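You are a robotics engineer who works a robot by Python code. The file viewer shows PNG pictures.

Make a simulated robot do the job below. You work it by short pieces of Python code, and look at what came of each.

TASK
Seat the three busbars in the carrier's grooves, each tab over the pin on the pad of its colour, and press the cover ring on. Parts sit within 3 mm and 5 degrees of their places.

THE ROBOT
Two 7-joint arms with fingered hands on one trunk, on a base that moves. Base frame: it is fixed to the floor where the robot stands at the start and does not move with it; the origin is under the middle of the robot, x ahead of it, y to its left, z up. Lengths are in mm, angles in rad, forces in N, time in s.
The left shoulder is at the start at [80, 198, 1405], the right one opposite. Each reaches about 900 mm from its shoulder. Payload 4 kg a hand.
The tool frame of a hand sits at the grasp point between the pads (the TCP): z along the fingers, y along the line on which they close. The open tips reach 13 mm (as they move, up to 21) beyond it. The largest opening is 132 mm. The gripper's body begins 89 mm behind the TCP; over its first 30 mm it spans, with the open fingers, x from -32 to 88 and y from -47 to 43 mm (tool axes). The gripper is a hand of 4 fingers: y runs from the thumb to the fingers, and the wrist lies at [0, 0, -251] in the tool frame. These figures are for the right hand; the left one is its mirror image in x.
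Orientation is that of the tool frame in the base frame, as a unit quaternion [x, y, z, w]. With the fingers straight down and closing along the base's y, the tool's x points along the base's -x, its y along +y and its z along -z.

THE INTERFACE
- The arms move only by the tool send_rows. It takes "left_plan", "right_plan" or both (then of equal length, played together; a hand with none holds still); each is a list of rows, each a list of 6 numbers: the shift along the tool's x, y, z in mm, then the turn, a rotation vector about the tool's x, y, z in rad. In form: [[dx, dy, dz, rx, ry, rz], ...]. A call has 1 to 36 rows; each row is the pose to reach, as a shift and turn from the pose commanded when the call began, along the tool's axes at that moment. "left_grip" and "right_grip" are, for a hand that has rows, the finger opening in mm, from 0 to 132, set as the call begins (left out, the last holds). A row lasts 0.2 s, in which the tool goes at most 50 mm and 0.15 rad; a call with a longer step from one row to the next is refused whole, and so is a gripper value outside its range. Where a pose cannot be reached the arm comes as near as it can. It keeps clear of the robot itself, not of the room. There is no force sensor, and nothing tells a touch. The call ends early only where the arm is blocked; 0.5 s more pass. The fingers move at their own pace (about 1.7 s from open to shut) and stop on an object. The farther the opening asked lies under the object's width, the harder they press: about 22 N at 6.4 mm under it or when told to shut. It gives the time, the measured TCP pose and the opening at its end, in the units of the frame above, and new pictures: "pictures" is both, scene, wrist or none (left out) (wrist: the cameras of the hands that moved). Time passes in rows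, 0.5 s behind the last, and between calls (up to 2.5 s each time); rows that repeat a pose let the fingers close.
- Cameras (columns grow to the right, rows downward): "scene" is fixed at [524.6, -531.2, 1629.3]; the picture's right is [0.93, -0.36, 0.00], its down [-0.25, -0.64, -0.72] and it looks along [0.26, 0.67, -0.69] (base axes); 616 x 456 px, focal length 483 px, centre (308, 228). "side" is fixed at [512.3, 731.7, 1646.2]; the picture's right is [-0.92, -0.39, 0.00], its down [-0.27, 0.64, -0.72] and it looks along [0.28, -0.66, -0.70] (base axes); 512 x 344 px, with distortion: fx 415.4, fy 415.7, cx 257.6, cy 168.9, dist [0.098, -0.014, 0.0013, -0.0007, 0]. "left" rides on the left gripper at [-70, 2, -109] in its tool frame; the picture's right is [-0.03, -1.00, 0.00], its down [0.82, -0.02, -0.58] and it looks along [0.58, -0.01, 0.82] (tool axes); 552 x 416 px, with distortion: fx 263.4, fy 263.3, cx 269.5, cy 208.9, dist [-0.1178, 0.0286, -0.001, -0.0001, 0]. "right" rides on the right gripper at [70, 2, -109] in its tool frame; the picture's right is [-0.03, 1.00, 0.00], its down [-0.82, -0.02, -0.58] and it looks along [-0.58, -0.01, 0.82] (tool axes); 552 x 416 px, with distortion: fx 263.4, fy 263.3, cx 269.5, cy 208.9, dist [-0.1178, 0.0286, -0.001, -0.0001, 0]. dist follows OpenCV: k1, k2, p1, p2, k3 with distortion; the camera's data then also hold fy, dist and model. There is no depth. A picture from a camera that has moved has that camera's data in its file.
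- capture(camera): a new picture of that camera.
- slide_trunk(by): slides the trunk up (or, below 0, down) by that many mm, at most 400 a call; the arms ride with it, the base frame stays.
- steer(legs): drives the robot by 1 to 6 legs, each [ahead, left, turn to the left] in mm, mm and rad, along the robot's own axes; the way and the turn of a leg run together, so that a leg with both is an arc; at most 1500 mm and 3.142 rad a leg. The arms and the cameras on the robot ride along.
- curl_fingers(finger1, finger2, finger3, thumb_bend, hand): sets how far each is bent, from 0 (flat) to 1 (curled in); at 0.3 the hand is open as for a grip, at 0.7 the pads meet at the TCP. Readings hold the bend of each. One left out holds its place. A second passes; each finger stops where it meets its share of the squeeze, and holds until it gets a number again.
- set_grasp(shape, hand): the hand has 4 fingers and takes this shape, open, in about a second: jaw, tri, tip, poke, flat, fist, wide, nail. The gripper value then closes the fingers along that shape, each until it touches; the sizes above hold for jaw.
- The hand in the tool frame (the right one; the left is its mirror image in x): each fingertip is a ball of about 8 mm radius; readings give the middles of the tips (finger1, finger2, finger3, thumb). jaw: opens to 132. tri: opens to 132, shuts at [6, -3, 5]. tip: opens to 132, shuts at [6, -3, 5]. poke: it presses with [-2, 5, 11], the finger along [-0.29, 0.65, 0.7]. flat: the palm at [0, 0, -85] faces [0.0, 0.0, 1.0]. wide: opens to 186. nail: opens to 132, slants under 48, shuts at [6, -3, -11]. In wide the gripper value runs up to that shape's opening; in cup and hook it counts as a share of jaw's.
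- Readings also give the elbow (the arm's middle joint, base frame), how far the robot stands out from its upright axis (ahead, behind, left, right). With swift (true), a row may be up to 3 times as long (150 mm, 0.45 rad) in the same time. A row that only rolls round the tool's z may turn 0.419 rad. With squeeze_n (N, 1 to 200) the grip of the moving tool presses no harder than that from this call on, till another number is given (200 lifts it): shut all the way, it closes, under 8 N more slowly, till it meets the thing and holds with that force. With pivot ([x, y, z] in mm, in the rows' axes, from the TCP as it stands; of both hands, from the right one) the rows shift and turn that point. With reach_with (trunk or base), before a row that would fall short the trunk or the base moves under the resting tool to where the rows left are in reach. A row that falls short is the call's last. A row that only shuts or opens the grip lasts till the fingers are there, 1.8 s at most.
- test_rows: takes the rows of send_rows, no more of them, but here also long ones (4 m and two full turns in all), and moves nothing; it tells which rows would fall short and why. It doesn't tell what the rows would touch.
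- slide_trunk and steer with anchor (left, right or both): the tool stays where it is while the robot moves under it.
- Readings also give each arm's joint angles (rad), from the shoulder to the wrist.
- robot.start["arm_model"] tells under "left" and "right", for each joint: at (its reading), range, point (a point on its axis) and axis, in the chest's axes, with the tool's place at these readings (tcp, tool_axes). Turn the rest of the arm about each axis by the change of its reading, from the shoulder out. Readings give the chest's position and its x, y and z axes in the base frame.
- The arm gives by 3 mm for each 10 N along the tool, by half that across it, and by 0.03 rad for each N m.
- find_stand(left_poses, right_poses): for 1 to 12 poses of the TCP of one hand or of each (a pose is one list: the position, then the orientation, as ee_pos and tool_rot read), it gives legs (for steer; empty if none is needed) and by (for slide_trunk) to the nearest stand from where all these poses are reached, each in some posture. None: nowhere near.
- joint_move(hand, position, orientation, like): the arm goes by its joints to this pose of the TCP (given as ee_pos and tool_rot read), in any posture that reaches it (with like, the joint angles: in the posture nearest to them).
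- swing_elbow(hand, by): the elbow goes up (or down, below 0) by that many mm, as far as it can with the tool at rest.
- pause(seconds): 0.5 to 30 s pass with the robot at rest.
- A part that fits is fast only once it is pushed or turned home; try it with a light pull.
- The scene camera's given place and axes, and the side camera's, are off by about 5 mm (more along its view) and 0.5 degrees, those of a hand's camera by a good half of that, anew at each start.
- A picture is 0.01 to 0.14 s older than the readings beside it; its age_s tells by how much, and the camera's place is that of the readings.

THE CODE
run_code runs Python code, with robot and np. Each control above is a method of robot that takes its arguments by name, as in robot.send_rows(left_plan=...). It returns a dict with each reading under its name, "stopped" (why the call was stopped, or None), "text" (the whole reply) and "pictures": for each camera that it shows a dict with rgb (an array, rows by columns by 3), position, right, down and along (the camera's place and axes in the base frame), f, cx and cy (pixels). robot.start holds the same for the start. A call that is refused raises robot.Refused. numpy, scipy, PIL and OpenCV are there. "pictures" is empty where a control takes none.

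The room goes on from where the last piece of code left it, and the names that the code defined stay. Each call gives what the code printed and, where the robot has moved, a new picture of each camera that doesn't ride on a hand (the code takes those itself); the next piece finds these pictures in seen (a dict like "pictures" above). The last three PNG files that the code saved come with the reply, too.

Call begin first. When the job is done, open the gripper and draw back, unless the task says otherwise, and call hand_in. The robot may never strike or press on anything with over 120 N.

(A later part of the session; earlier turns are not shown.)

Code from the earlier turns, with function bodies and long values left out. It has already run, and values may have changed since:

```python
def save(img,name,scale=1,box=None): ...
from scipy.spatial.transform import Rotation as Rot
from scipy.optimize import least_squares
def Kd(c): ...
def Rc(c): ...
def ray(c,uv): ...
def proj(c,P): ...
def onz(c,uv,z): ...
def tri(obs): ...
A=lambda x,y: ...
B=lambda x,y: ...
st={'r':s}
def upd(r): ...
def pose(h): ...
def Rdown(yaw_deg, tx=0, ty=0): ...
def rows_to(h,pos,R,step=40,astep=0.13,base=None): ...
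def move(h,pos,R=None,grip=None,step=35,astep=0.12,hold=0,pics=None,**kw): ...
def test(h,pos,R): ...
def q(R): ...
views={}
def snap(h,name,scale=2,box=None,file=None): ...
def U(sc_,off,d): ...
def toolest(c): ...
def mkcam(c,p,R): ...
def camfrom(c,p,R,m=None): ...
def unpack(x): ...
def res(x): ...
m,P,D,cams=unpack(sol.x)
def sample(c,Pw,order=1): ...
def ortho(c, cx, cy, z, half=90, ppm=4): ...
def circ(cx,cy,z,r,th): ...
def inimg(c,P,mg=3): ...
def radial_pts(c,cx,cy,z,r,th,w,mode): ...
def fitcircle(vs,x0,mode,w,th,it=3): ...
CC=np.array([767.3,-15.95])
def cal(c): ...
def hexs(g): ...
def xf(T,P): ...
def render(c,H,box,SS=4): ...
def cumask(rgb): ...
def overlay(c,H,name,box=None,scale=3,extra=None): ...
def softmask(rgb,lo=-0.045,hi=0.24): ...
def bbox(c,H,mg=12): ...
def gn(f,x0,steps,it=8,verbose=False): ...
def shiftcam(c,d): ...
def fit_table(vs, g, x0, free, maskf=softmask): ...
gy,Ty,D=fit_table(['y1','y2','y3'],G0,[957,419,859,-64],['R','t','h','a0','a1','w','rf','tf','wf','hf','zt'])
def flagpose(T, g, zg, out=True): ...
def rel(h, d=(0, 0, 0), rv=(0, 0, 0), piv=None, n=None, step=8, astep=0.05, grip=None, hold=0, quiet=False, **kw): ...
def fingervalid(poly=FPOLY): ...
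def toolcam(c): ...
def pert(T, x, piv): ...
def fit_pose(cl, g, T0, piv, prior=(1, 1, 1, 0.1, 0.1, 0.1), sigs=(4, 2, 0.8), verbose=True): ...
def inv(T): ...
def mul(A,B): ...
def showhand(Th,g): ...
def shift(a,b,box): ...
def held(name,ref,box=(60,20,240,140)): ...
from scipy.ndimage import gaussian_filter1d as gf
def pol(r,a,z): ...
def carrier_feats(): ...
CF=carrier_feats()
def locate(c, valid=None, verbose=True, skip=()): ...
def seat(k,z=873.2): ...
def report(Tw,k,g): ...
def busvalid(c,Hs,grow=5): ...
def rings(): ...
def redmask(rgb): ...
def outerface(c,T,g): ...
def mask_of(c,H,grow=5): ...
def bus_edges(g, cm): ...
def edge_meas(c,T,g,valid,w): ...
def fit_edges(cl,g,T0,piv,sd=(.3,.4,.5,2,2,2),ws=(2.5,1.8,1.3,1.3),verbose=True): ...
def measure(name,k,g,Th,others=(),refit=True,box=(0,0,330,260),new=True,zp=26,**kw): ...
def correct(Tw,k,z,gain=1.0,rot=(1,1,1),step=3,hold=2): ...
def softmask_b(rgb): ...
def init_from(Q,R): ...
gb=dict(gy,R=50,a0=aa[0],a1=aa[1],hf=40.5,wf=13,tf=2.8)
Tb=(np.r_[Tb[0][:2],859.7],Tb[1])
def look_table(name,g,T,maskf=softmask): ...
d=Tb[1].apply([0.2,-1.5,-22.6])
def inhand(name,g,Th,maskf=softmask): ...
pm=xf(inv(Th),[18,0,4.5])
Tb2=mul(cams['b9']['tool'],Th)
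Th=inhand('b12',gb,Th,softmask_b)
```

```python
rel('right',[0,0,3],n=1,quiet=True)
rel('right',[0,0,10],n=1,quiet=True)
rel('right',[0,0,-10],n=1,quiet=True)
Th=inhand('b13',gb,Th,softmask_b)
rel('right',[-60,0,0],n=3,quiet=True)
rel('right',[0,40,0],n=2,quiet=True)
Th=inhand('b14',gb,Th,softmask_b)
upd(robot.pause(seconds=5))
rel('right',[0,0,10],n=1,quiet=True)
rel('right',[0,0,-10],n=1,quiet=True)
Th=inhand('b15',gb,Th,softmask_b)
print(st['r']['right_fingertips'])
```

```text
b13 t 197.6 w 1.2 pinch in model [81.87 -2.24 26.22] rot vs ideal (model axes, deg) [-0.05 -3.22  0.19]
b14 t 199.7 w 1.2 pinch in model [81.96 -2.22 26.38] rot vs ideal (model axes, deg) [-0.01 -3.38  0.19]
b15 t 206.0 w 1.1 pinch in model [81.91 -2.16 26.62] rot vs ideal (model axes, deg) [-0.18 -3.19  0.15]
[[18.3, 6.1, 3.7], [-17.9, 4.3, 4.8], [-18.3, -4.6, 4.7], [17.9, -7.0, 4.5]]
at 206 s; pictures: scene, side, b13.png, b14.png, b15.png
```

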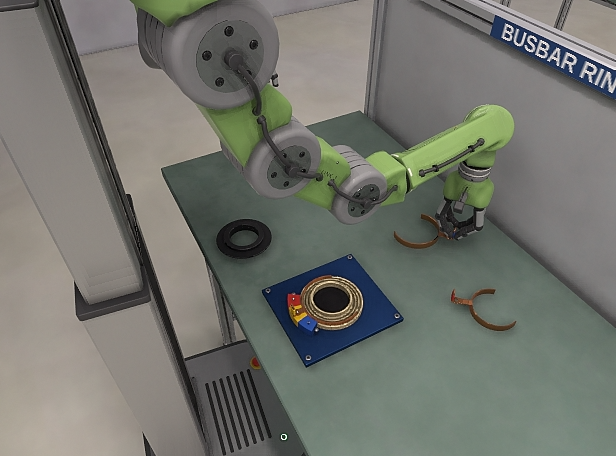

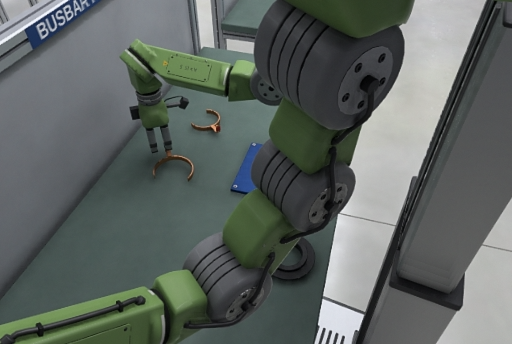

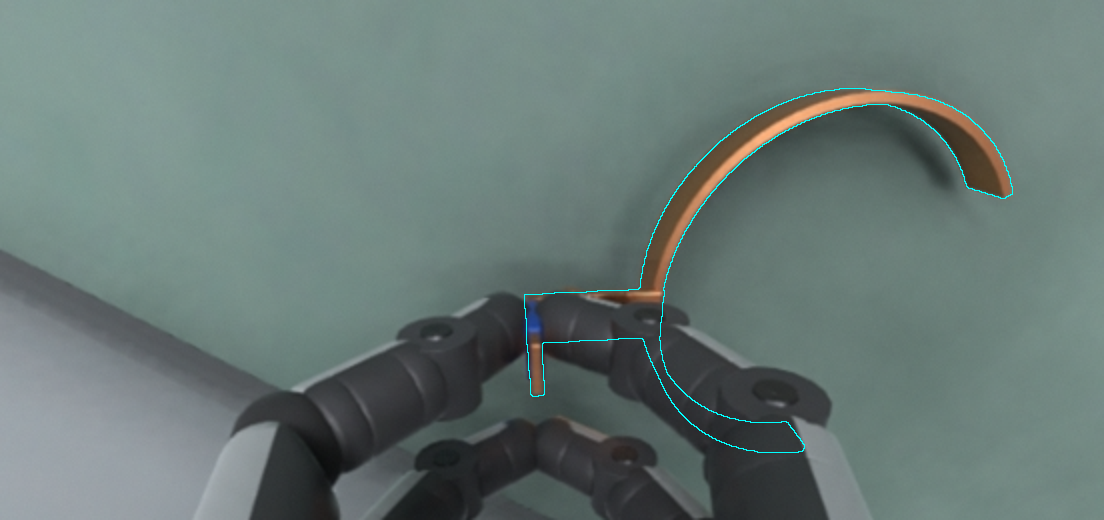

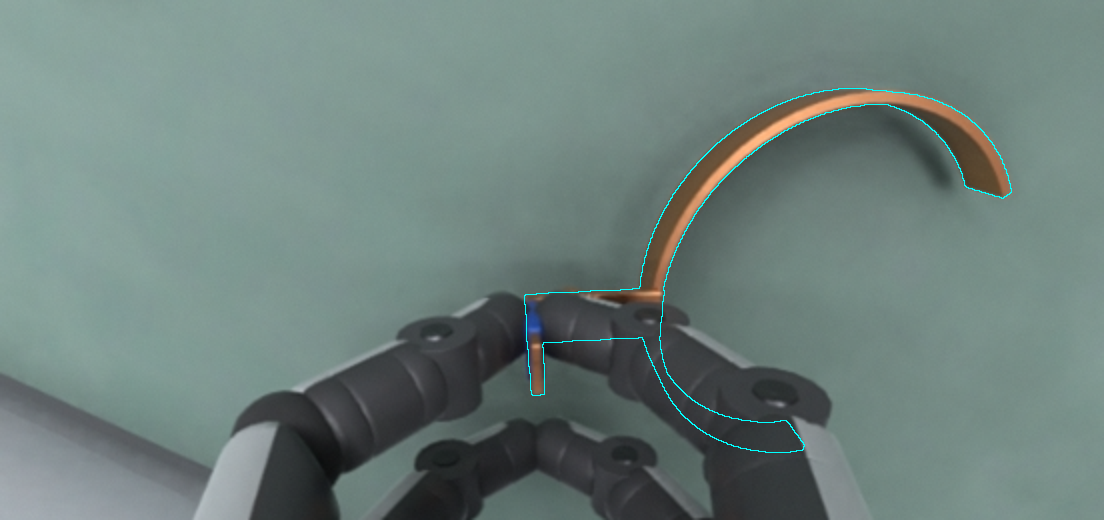

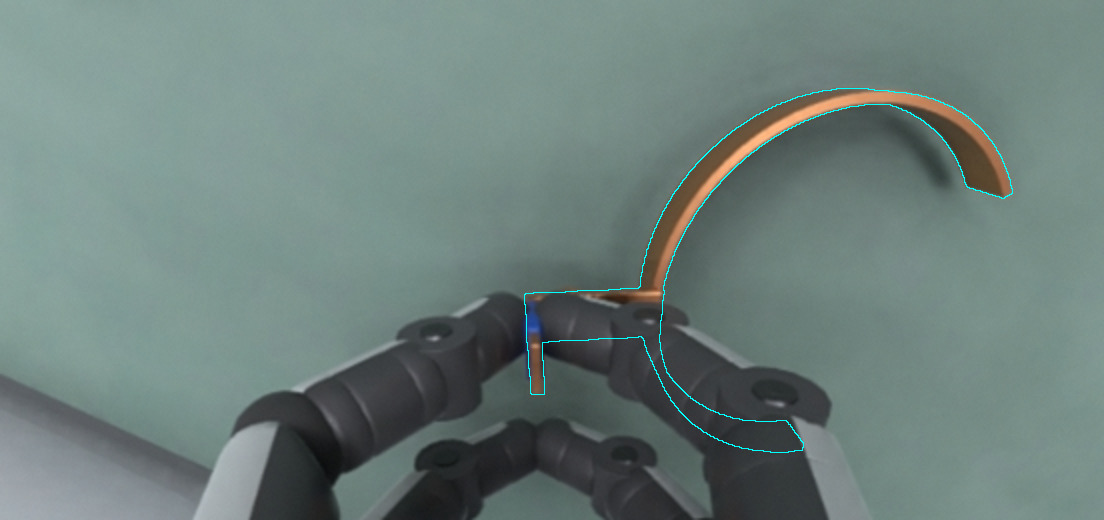

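```python
def tool_for(k,Th,z):
    S=seat(k,z);return mul(S,inv(Th))
pt,Rt=tool_for('b',Th,912);print(pt)
rel('right',[0,0,10],step=4,quiet=True)
test('right',[1033,46,915],Rt)
move('right',[1033,46,915],Rt,step=10,astep=0.08)
Th=inhand('b16',gb,Th,softmask_b)
rel('right',[0,0,pt[2]-pose('right')[0][2]],step=4)
Th=inhand('b17',gb,Th,softmask_b)
assert abs(xf(inv(Th),[17.5,0,3.5])[2]-26.6)<1.5
p=pose('right')[0]
r=upd(robot.steer(legs=[[pt[0]+15-p[0],pt[1]-p[1],0]]));print(r['robot x, y, heading'],pose('right')[0])
YS=(seat('y'),gy)
Th,Tw=measure('b18','b',gb,Th,others=[YS],box=(222,0,552,260))
```

```text
[705.16 -71.84 942.16]
every row is in reach
right fingertips at the last pose, as now bent (base frame): [[1028.0, 64.0, 911.0], [1045.0, 32.0, 910.0], [1038.0, 28.0, 910.0], [1017.0, 57.0, 911.0]]
right at [1032.5   44.7  915.2] err [-0.5 -1.3  0.2] rot err deg [-0.22 -0.27  0.02] w 1.1
b16 t 211.9 w 1.1 pinch in model [81.95 -2.11 26.72] rot vs ideal (model axes, deg) [ 0.1  -3.25  0.09]
right at [1032.7   46.3  942.7] w 1.1 [[18.3, 6.1, 3.7], [-17.9, 4.3, 4.8], [-18.3, -4.6, 4.7], [17.9, -7.0, 4.5]]
b17 t 213.7 w 1.1 pinch in model [81.96 -2.12 26.93] rot vs ideal (model axes, deg) [ 0.1  -3.29  0.14]
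[203.0, 33.0, -0.001] [718.3 -73.  943. ]
locate: shift [-0.73  0.24 -0.14] turn [-0.19 -0.18 -0.11] n 208 med px 0.20
edge fit [ 0.25 -0.61  1.32  0.33 -0.26 -0.32] n [201] med 0.12
pinch in model [81.72 -1.52 25.62] rot vs ideal (model axes, deg) [ 0.44 -3.55 -0.17]
centre off (tab axes) [-9.84  7.5  39.78] turn deg [ 0.84 -0.25 -0.25]
  hole [-9.9  7.  40.1]  radial err / bottom z: {'root': (-9.2, 913.2), -119: (-0.2, 912.2), -60: (-11.1, 912.5), 60: (3.0, 913.7), 119: (11.5, 913.5)}
at 216 s; pictures: scene, side, b16.png, b17.png, b18.png
```

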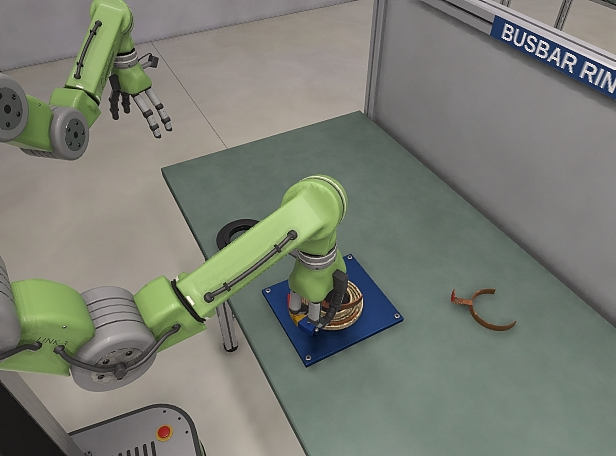

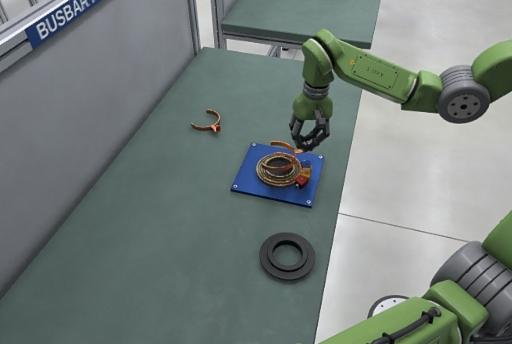

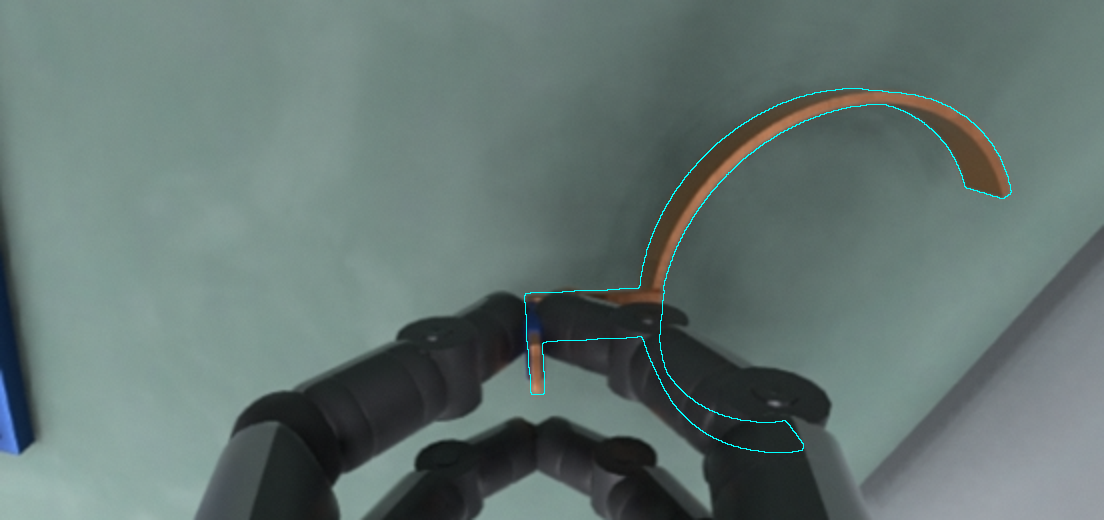

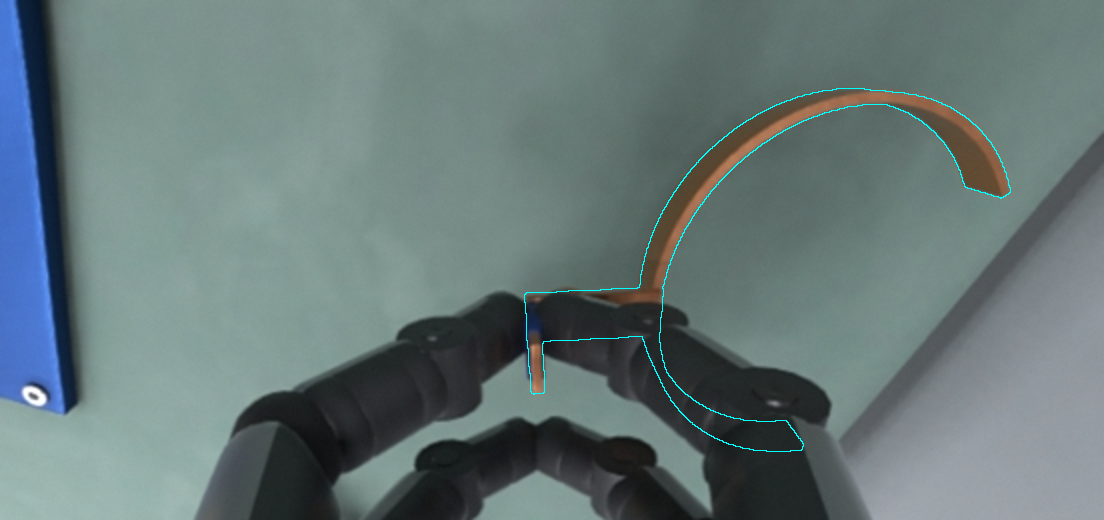

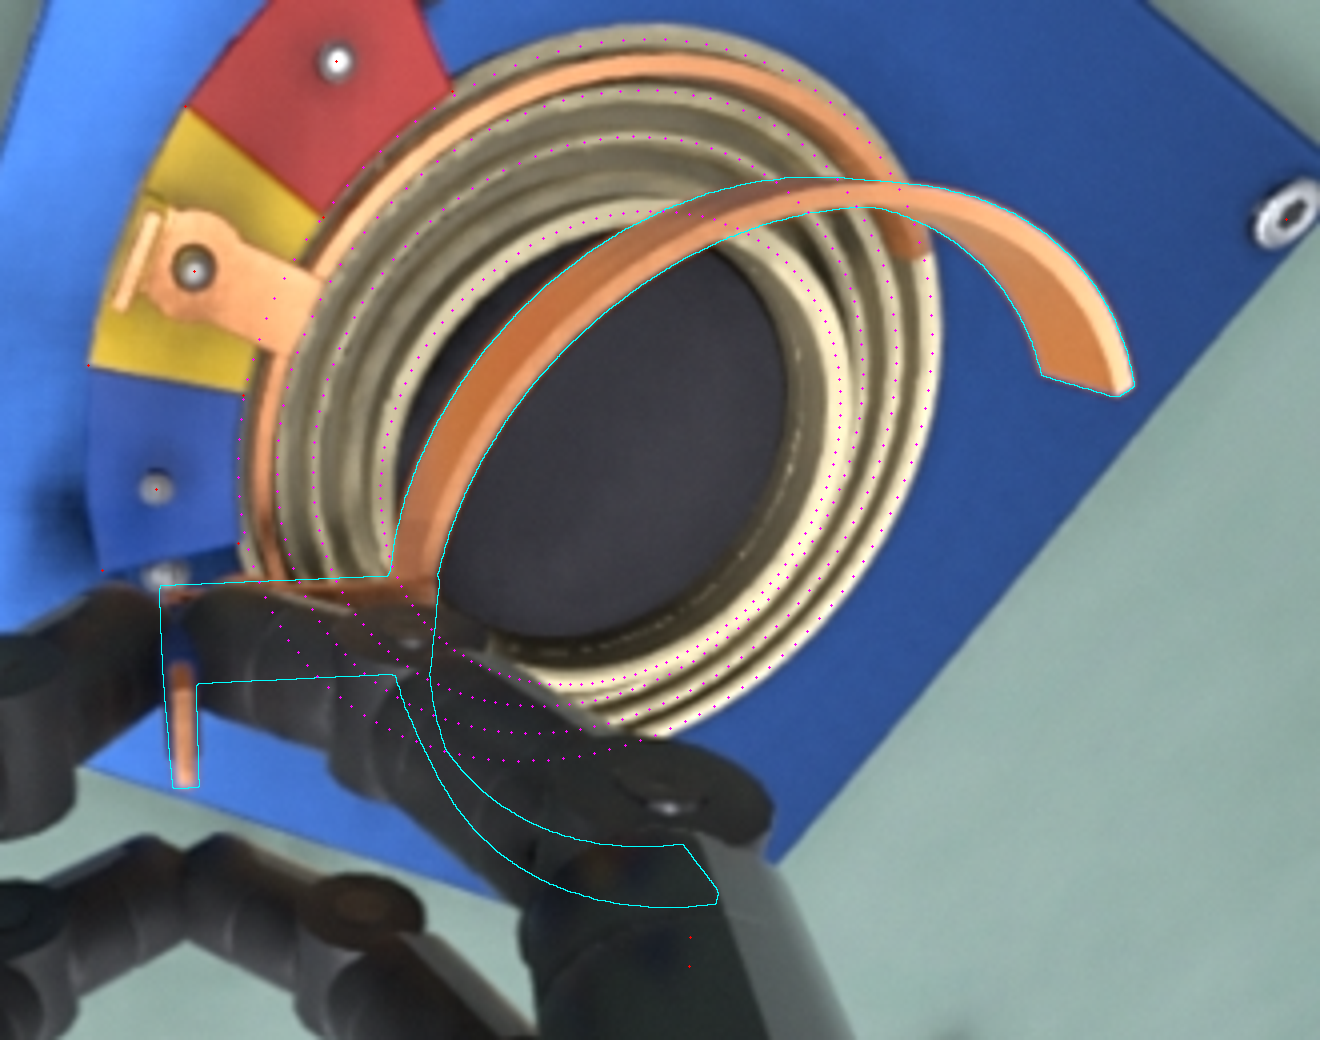

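```python
Th=pert(Th,np.array([-0.15,0.35,-0.8,-0.2,0.15,0.2]),np.array([82,0,26.]))
BX=(222,0,552,260); TS=dict(sd=(.1,.1,.1,.3,.5,.5))
Th,Tw=measure('b18','b',gb,Th,others=[YS],box=BX,new=False,**TS)
correct(Tw,'b',897)
Th,Tw=measure('b19','b',gb,Th,others=[YS],box=BX,**TS)
correct(Tw,'b',889,gain=0.7)
Th,Tw=measure('b20','b',gb,Th,others=[YS],box=BX,refit=False)
```

```text
locate: shift [-0.73  0.24 -0.14] turn [-0.19 -0.18 -0.11] n 208 med px 0.20
edge fit [ 0.02 -0.06  0.02  0.02  0.09 -0.07] n [201] med 0.13
pinch in model [81.84 -1.81 26.39] rot vs ideal (model axes, deg) [ 0.26 -3.3  -0.04]
centre off (tab axes) [-10.08   7.53  39.35] turn deg [ 0.66 -0.01 -0.12]
  hole [-10.1   7.2  39.4]  radial err / bottom z: {'root': (-9.4, 912.6), -119: (-0.1, 912.0), -60: (-11.2, 912.1), 60: (2.9, 913.0), 119: (11.7, 913.0)}
locate: shift [-0.32  1.4  -0.14] turn [-0.85 -0.13  0.3 ] n 159 med px 0.27
edge fit [ 0.06 -0.02 -0.    0.02 -0.   -0.07] n [199] med 0.12
pinch in model [81.78 -1.78 26.4 ] rot vs ideal (model axes, deg) [ 0.28 -3.31 -0.11]
centre off (tab axes) [-1.47  0.22 22.31] turn deg [ 0.66 -0.66  0.16]
  hole [-1.6  0.3 23.2]  radial err / bottom z: {'root': (-1.5, 896.1), -119: (0.5, 894.7), -60: (-0.9, 895.3), 60: (-0.5, 896.3), 119: (0.9, 895.7)}
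locate: shift [-1.04  0.21  0.91] turn [-0.51  0.04  0.17] n 157 med px 0.24
centre off (tab axes) [ 0.43  0.38 16.46] turn deg [-0.22 -0.18  0.02]
  hole [ 0.4  0.5 16.7]  radial err / bottom z: {'root': (0.4, 889.8), -119: (-0.5, 889.8), -60: (-0.1, 889.9), 60: (0.5, 889.6), 119: (0.1, 889.4)}
at 219 s; pictures: scene, side, b18.png, b19.png, b20.png
```

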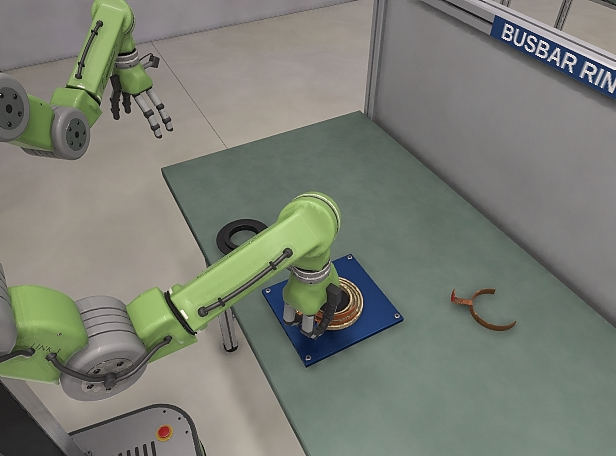

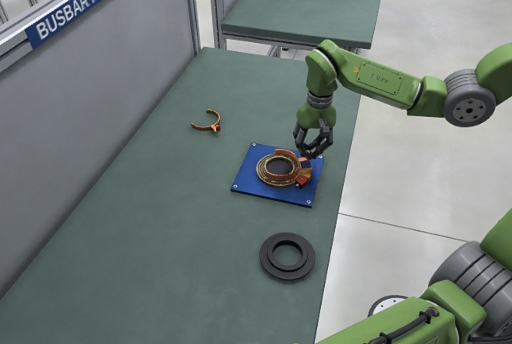

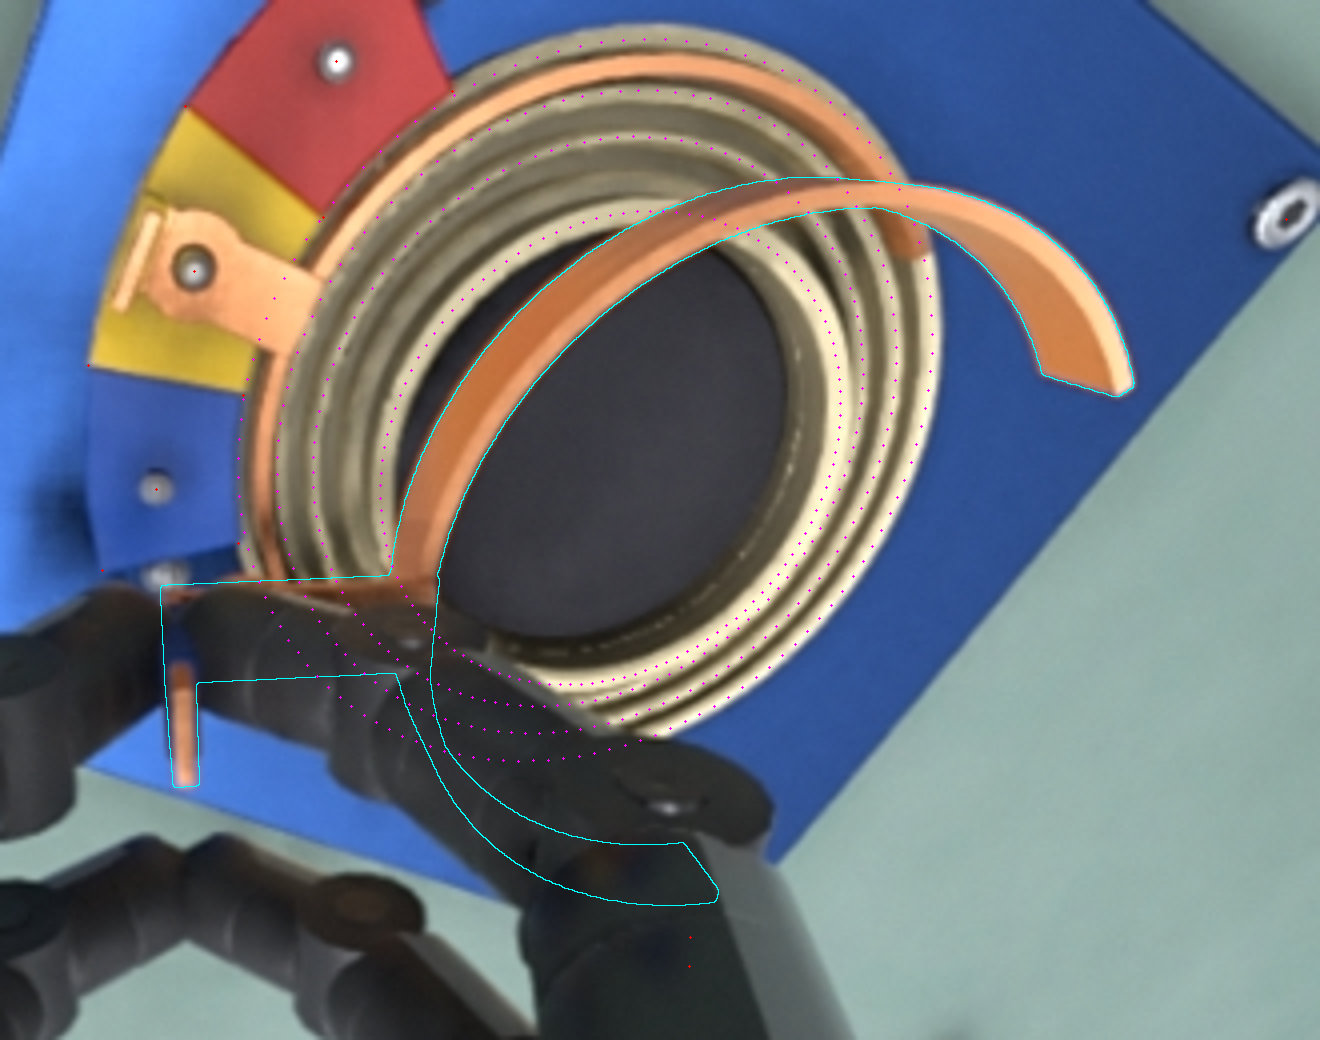

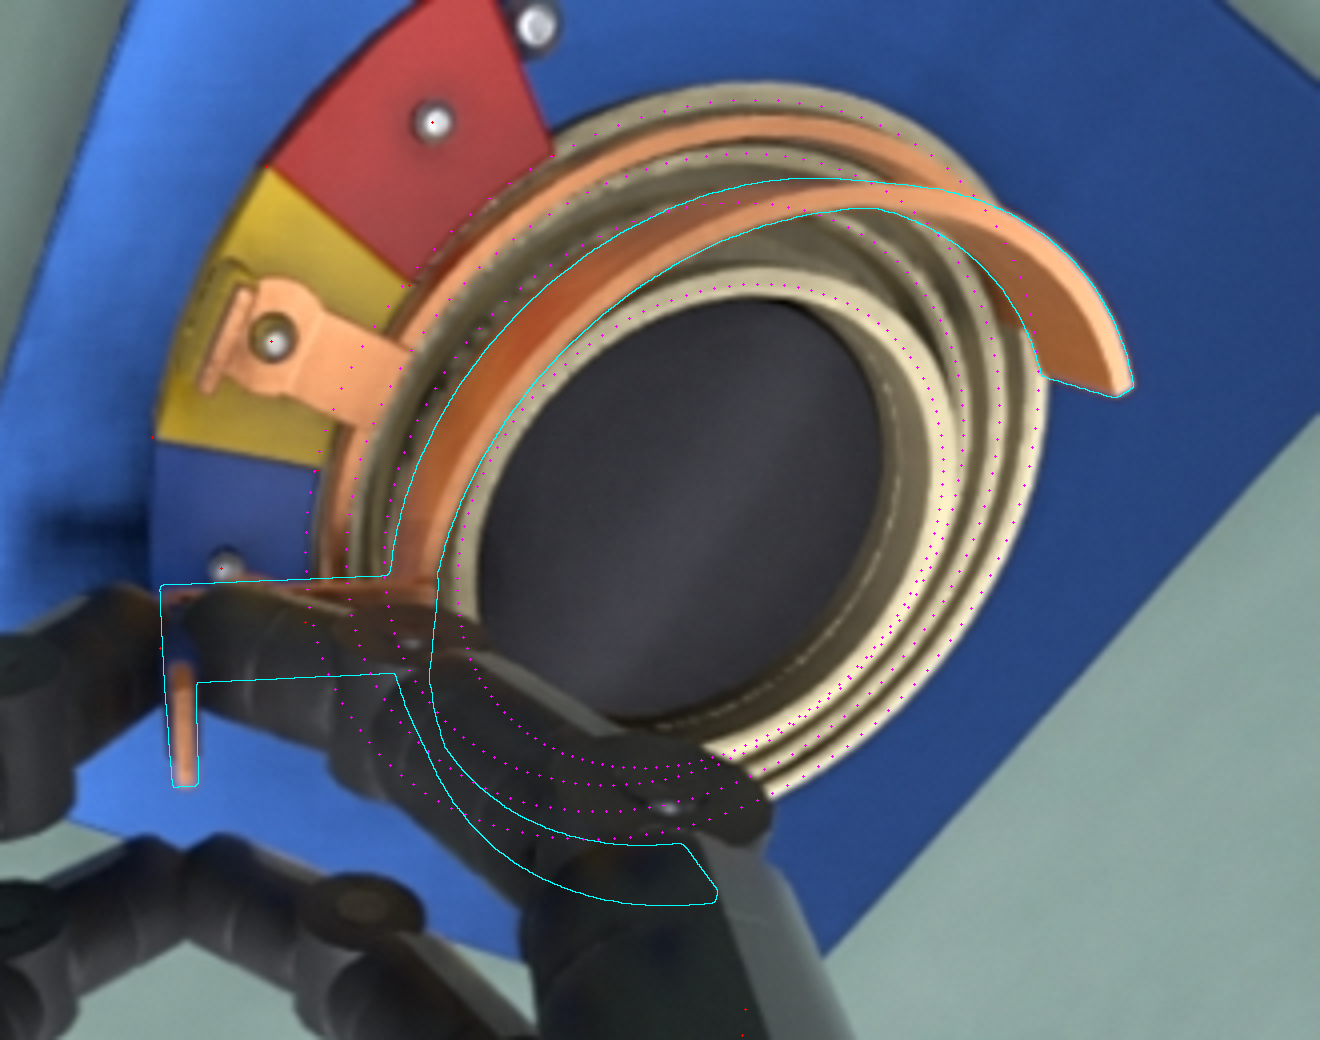

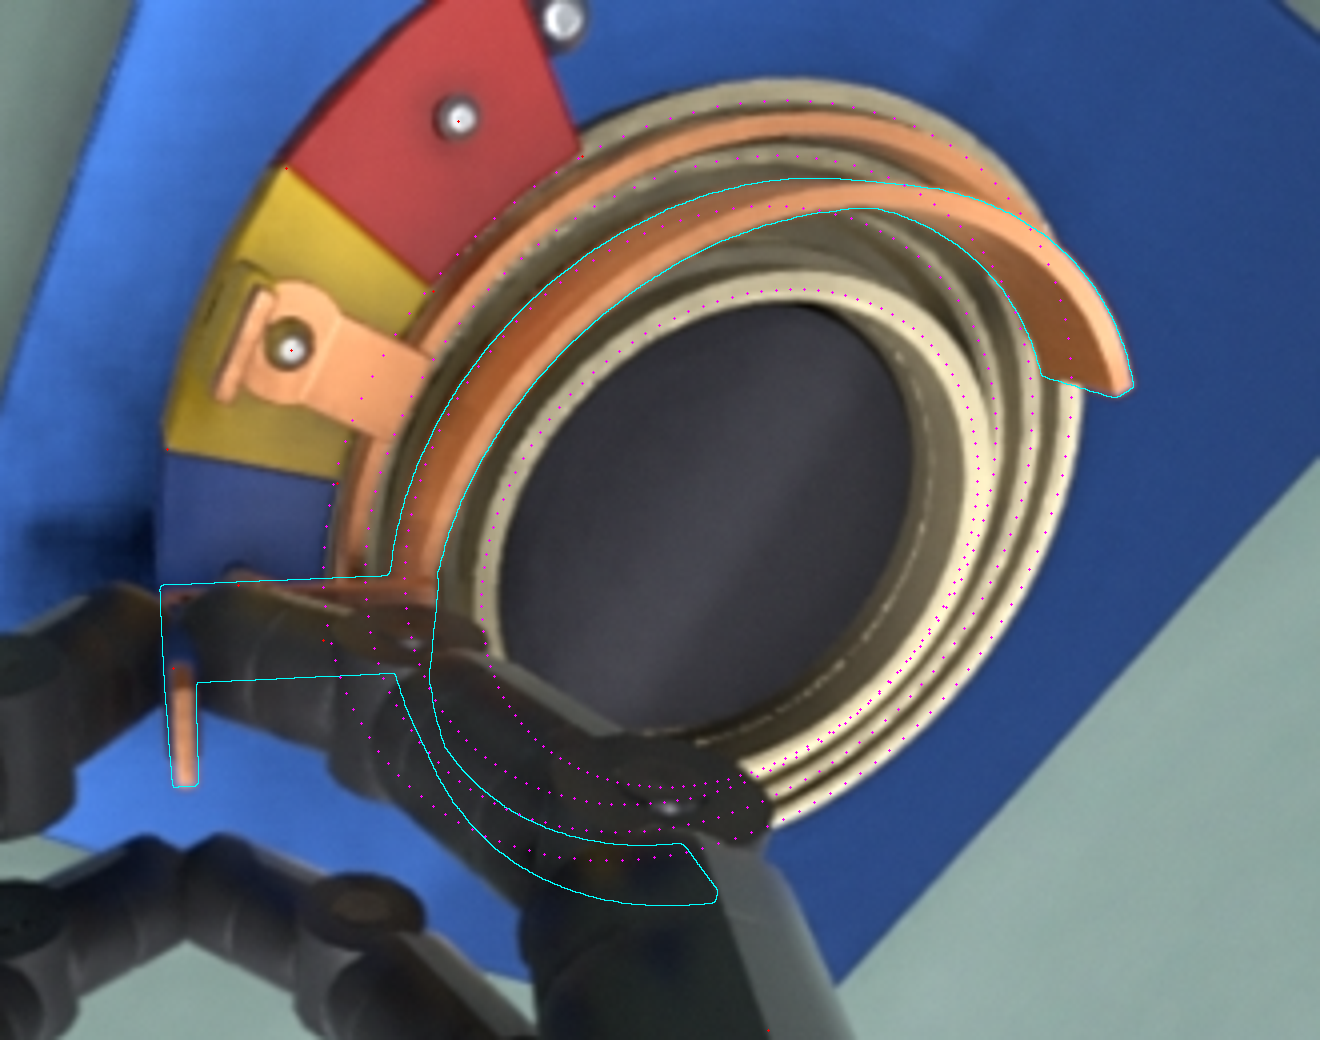

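```python
FP2=np.array([(260,780),(315,630),(390,570),(585,470),(660,460),(735,425),(860,425),(1050,440),(1060,490),(1130,535),(1215,540),(1270,600),(1420,720),(1656,1248),(100,1248)])/3
def busvalid(c,Hs,grow=5):
    V=fingervalid(FP2)
    for H in Hs: V&=~mask_of(c,H,grow)
    return V
def locate(c,valid=None,verbose=True,skip=()):
    c0=c;x=np.zeros(6);p0,R0=c0['tool']
    def cam(x): return camfrom(c0,p0+x[:3],Rot.from_rotvec(np.radians(x[3:]))*R0)
    if valid is None: valid=np.ones(c['rgb'].shape[:2],bool)
    for w in (2.8,2.2,1.6):
        cc=cam(x);ds=np.arange(-w-1,w+1.01,0.1);M=[];modes=[]
        for Pw,nn,mode in CF2:
            if mode in skip: continue
            if mode=='plate' and (cc['position']-Pw)@nn>-5: continue
            if mode=='outer' and (cc['position']-Pw)@nn>0: continue
            L=Pw+ds[:,None]*nn
            if not inimg(cc,L[[0,-1]]).all(): continue
            uv=proj(cc,L);iu=np.round(uv).astype(int)
            if not valid[iu[:,1],iu[:,0]].all(): continue
            if mode=='ridge' and Pw[2]<885:
                v=cc['position']-Pw;Q=Pw+v*(889.5-Pw[2])/v[2]
                if np.linalg.norm(Q[:2]-CC)<42.5: continue
            v=sample(cc,L)
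            if mode=='ridge':
                f=gf(v[:,0]+v[:,1],4,mode='nearest')
                # middle of the bright band at half height
                i=10+np.argmax(f[10:-10]);lv=(f[i]+max(f[:i].min(),f[i:].min()))/2
                if f[i]-lv<12: continue
                a=i;b=i
                while a>0 and f[a]>lv:a-=1
                while b<len(f)-1 and f[b]>lv:b+=1
                if a==0 or b==len(f)-1: continue
                i=(a+b)//2-10
            else:
                if mode=='outer': f=-gf(v[:,0]-v[:,2],4,order=1,mode='nearest')
                elif mode=='col': f=np.abs(gf(v[:,1],4,order=1,mode='nearest'))
                elif mode=='yel': f=-gf(v[:,1]+v[:,0],4,order=1,mode='nearest')
                elif mode=='red': f=-gf(v[:,0],4,order=1,mode='nearest')
                elif mode=='plate': f=gf(v[:,0],4,order=1,mode='nearest')
                elif mode=='bore': f=gf(v[:,0]+v[:,1],4,order=1,mode='nearest')
                f=f[10:-10];i=np.argmax(f)
                if not 0<i<len(f)-1: continue
            tg=np.array([-nn[1],nn[0],0]);e=proj(cc,[Pw+tg*.5])[0]-proj(cc,[Pw-tg*.5])[0];e/=np.linalg.norm(e)
            M.append(np.r_[Pw,uv[10+i],-e[1],e[0],1.0 if mode!='plate' else .3]);modes.append(mode)
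        M=np.array(M)
        def rs(x):
            r=((proj(cam(x),M[:,:3])-M[:,3:5])*M[:,5:7]).sum(1)*M[:,7]/0.8
            return np.r_[np.sign(r)*np.sqrt(2*.49*(np.sqrt(1+r*r/.49)-1)),x[:3]/0.8,x[3:]/0.1]
        so=least_squares(rs,x);x=so.x
    if verbose: print('locate: shift',x[:3],'turn',x[3:],'n',len(M),'med px %.2f'%np.median(np.abs(so.fun[:-6])*.8))
    return cam(x)
CF2=list(CF)
for a in np.arange(153,173,2.): CF2.append((pol(83.9,a,886.6),np.array([np.cos(np.radians(a)),np.sin(np.radians(a)),0]),'red'))
for r_ in np.arange(63,82,2.): CF2.append((pol(r_,151.55,886.6),np.array([np.sin(np.radians(151.55)),-np.cos(np.radians(151.55)),0]),'red'))
for n in ('c3','c7','c10'): locate(cams[n])
measure('b19','b',gb,Th,others=[YS],box=BX,refit=False,new=False)
Th,Tw=measure('b20','b',gb,Th,others=[YS],box=BX,refit=False,new=False)
```

```text
locate: shift [-0.28  0.02 -0.08] turn [ 0.01  0.03 -0.  ] n 477 med px 0.15
locate: shift [ 0.1  -0.18 -0.38] turn [-0.07 -0.04 -0.06] n 479 med px 0.15
locate: shift [ 0.03 -0.06  0.24] turn [-0.02  0.   -0.02] n 511 med px 0.14
locate: shift [-1.09  0.6   0.03] turn [-0.07 -0.02 -0.02] n 169 med px 0.22
centre off (tab axes) [-0.65  0.56 23.13] turn deg [-0.06 -0.35 -0.15]
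  hole [-0.7  0.4 23.6]  radial err / bottom z: {'root': (-0.6, 896.6), -119: (-0.2, 896.2), -60: (-0.8, 896.5), 60: (0.2, 896.4), 119: (0.8, 896.1)}
locate: shift [-1.17 -0.28  0.44] turn [-0.06 -0.03 -0.03] n 170 med px 0.20
centre off (tab axes) [ 0.59  0.83 16.51] turn deg [-0.57  0.12 -0.18]
  hole [ 0.6  0.7 16.4]  radial err / bottom z: {'root': (0.6, 889.6), -119: (-1.0, 890.2), -60: (-0.4, 890.1), 60: (1.0, 889.2), 119: (0.5, 889.3)}
at 219 s; pictures: b19.png, b20.png
```

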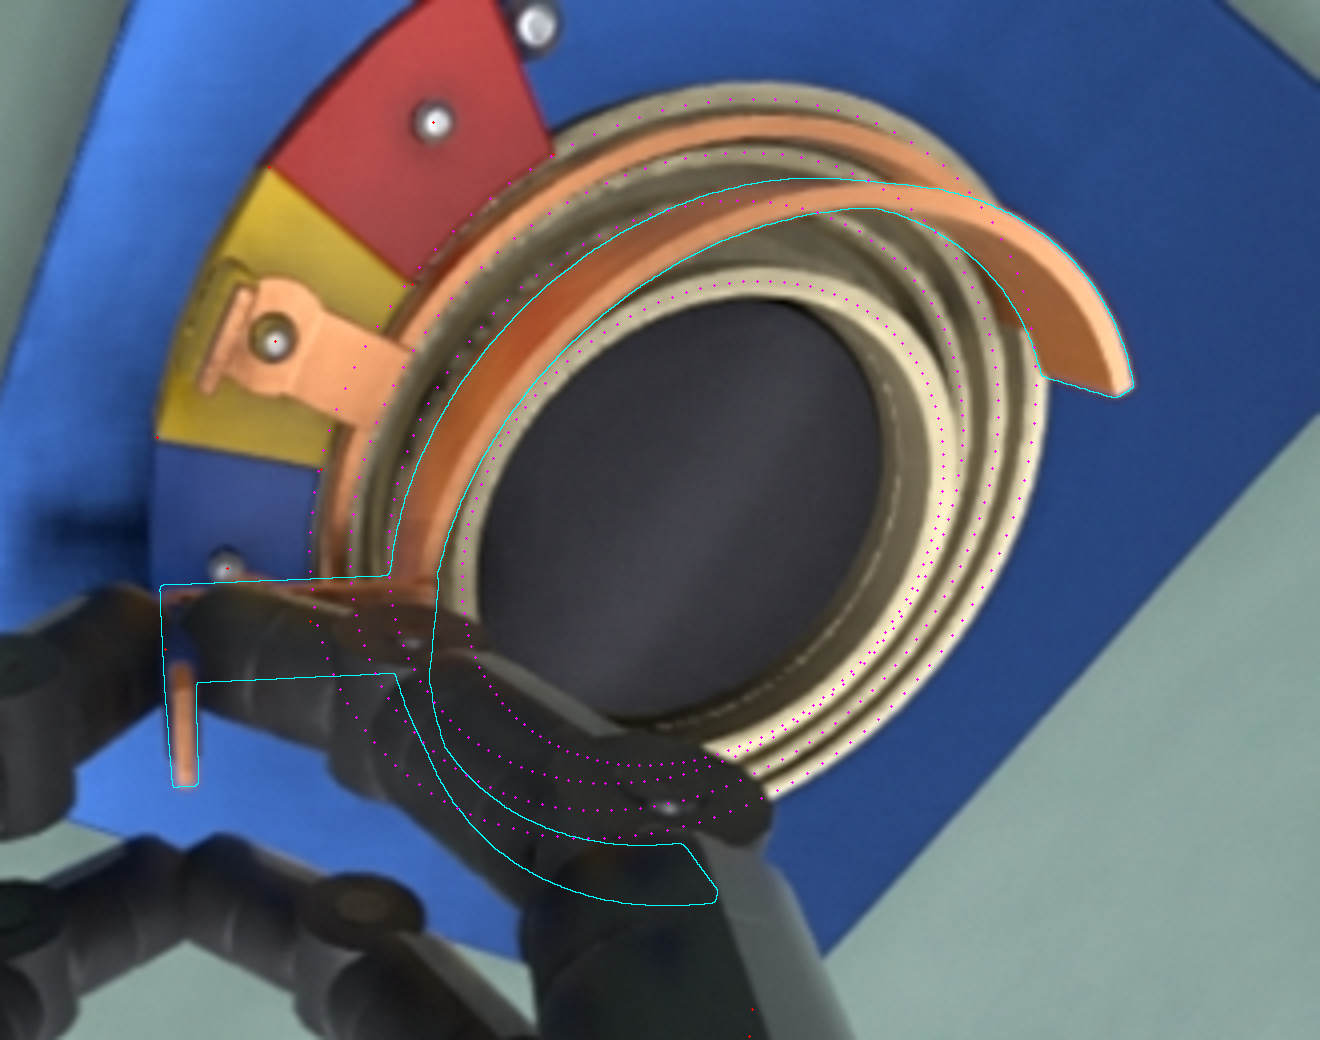

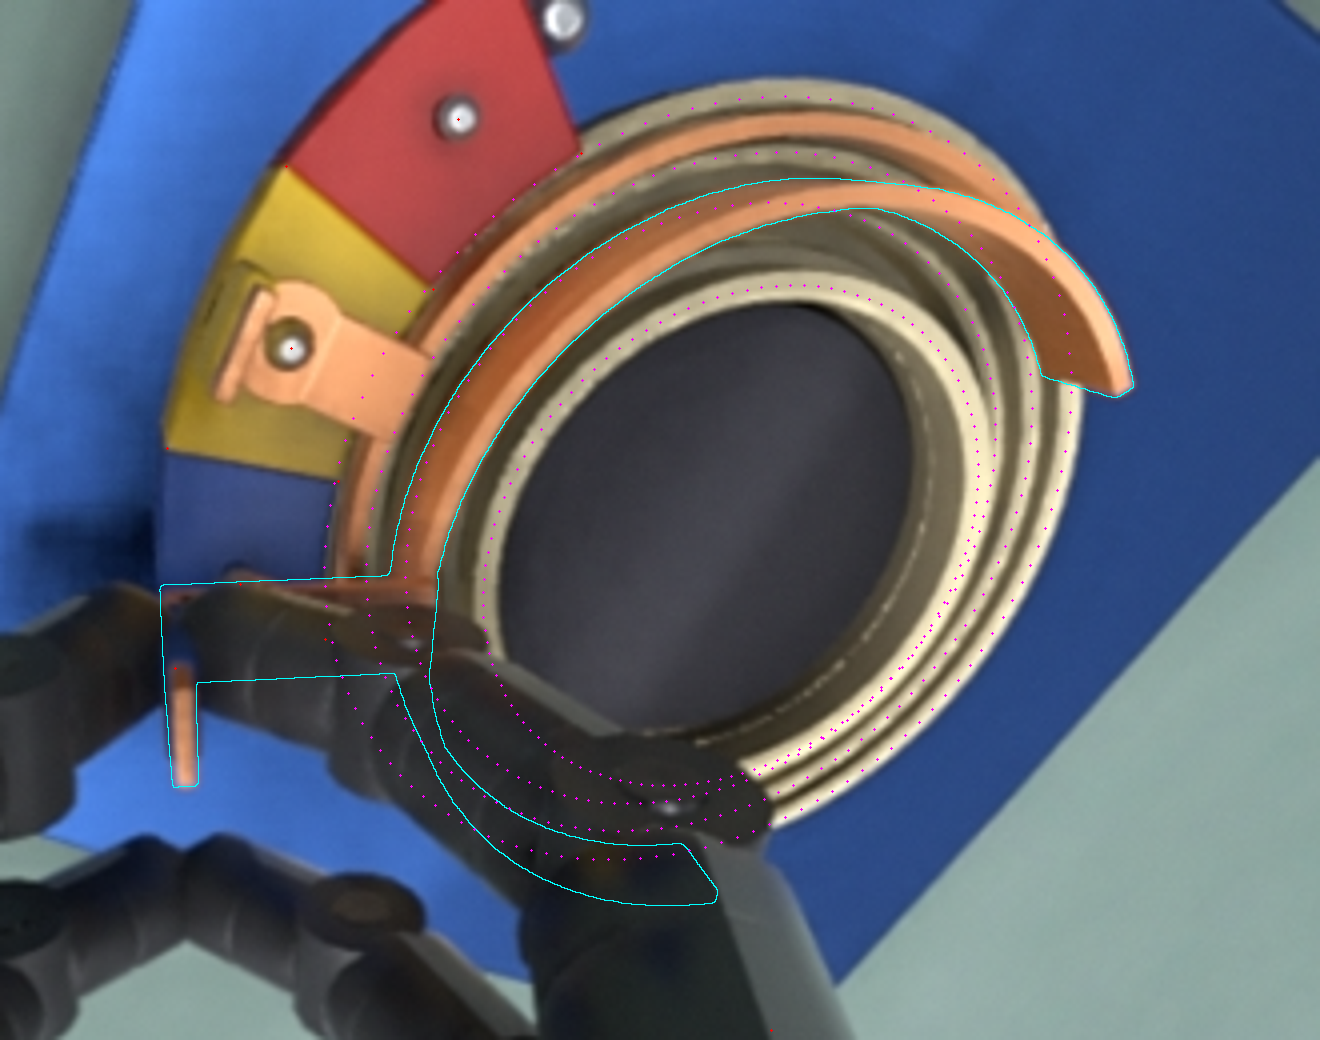

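```python
correct(Tw,'b',882.5,gain=0.8,step=2)
Th,Tw=measure('b21','b',gb,Th,others=[YS],box=BX,refit=False)
for i in range(4):
    E=mul(inv(seat('b')),Tw)
    if np.linalg.norm(E[0][:2])<0.35: break
    correct(Tw,'b',882.3,gain=0.65,rot=(0,0,1))
    Th,Tw=measure('b22','b',gb,Th,others=[YS],box=BX,refit=False)
```

```text
locate: shift [-0.58  0.15  0.41] turn [-0.04 -0.06 -0.07] n 165 med px 0.18
centre off (tab axes) [-0.45 -0.72 10.17] turn deg [-0.2   0.2  -0.19]
  hole [-0.4 -0.9  9.9]  radial err / bottom z: {'root': (-0.4, 883.2), -119: (0.9, 883.6), -60: (0.4, 883.4), 60: (-0.9, 883.1), 119: (-0.4, 883.3)}
locate: shift [-1.44  0.97  0.16] turn [-0.05 -0.02  0.01] n 161 med px 0.20
centre off (tab axes) [-0.31  0.4   9.3 ] turn deg [-0.22  0.29 -0.26]
  hole [-0.2  0.1  8.9]  radial err / bottom z: {'root': (-0.3, 882.2), -119: (-0.2, 882.8), -60: (-0.5, 882.5), 60: (0.2, 882.2), 119: (0.5, 882.5)}
locate: shift [-0.69  0.56  0.63] turn [-0.04 -0.03 -0.04] n 162 med px 0.20
centre off (tab axes) [0.18 0.27 8.51] turn deg [-0.16  0.13  0.23]
  hole [0.2 0.6 8.3]  radial err / bottom z: {'root': (0.2, 881.6), -119: (-0.3, 881.9), -60: (-0.1, 881.8), 60: (0.3, 881.5), 119: (0.1, 881.6)}
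at 222 s; pictures: scene, side, b21.png, b22.png
```

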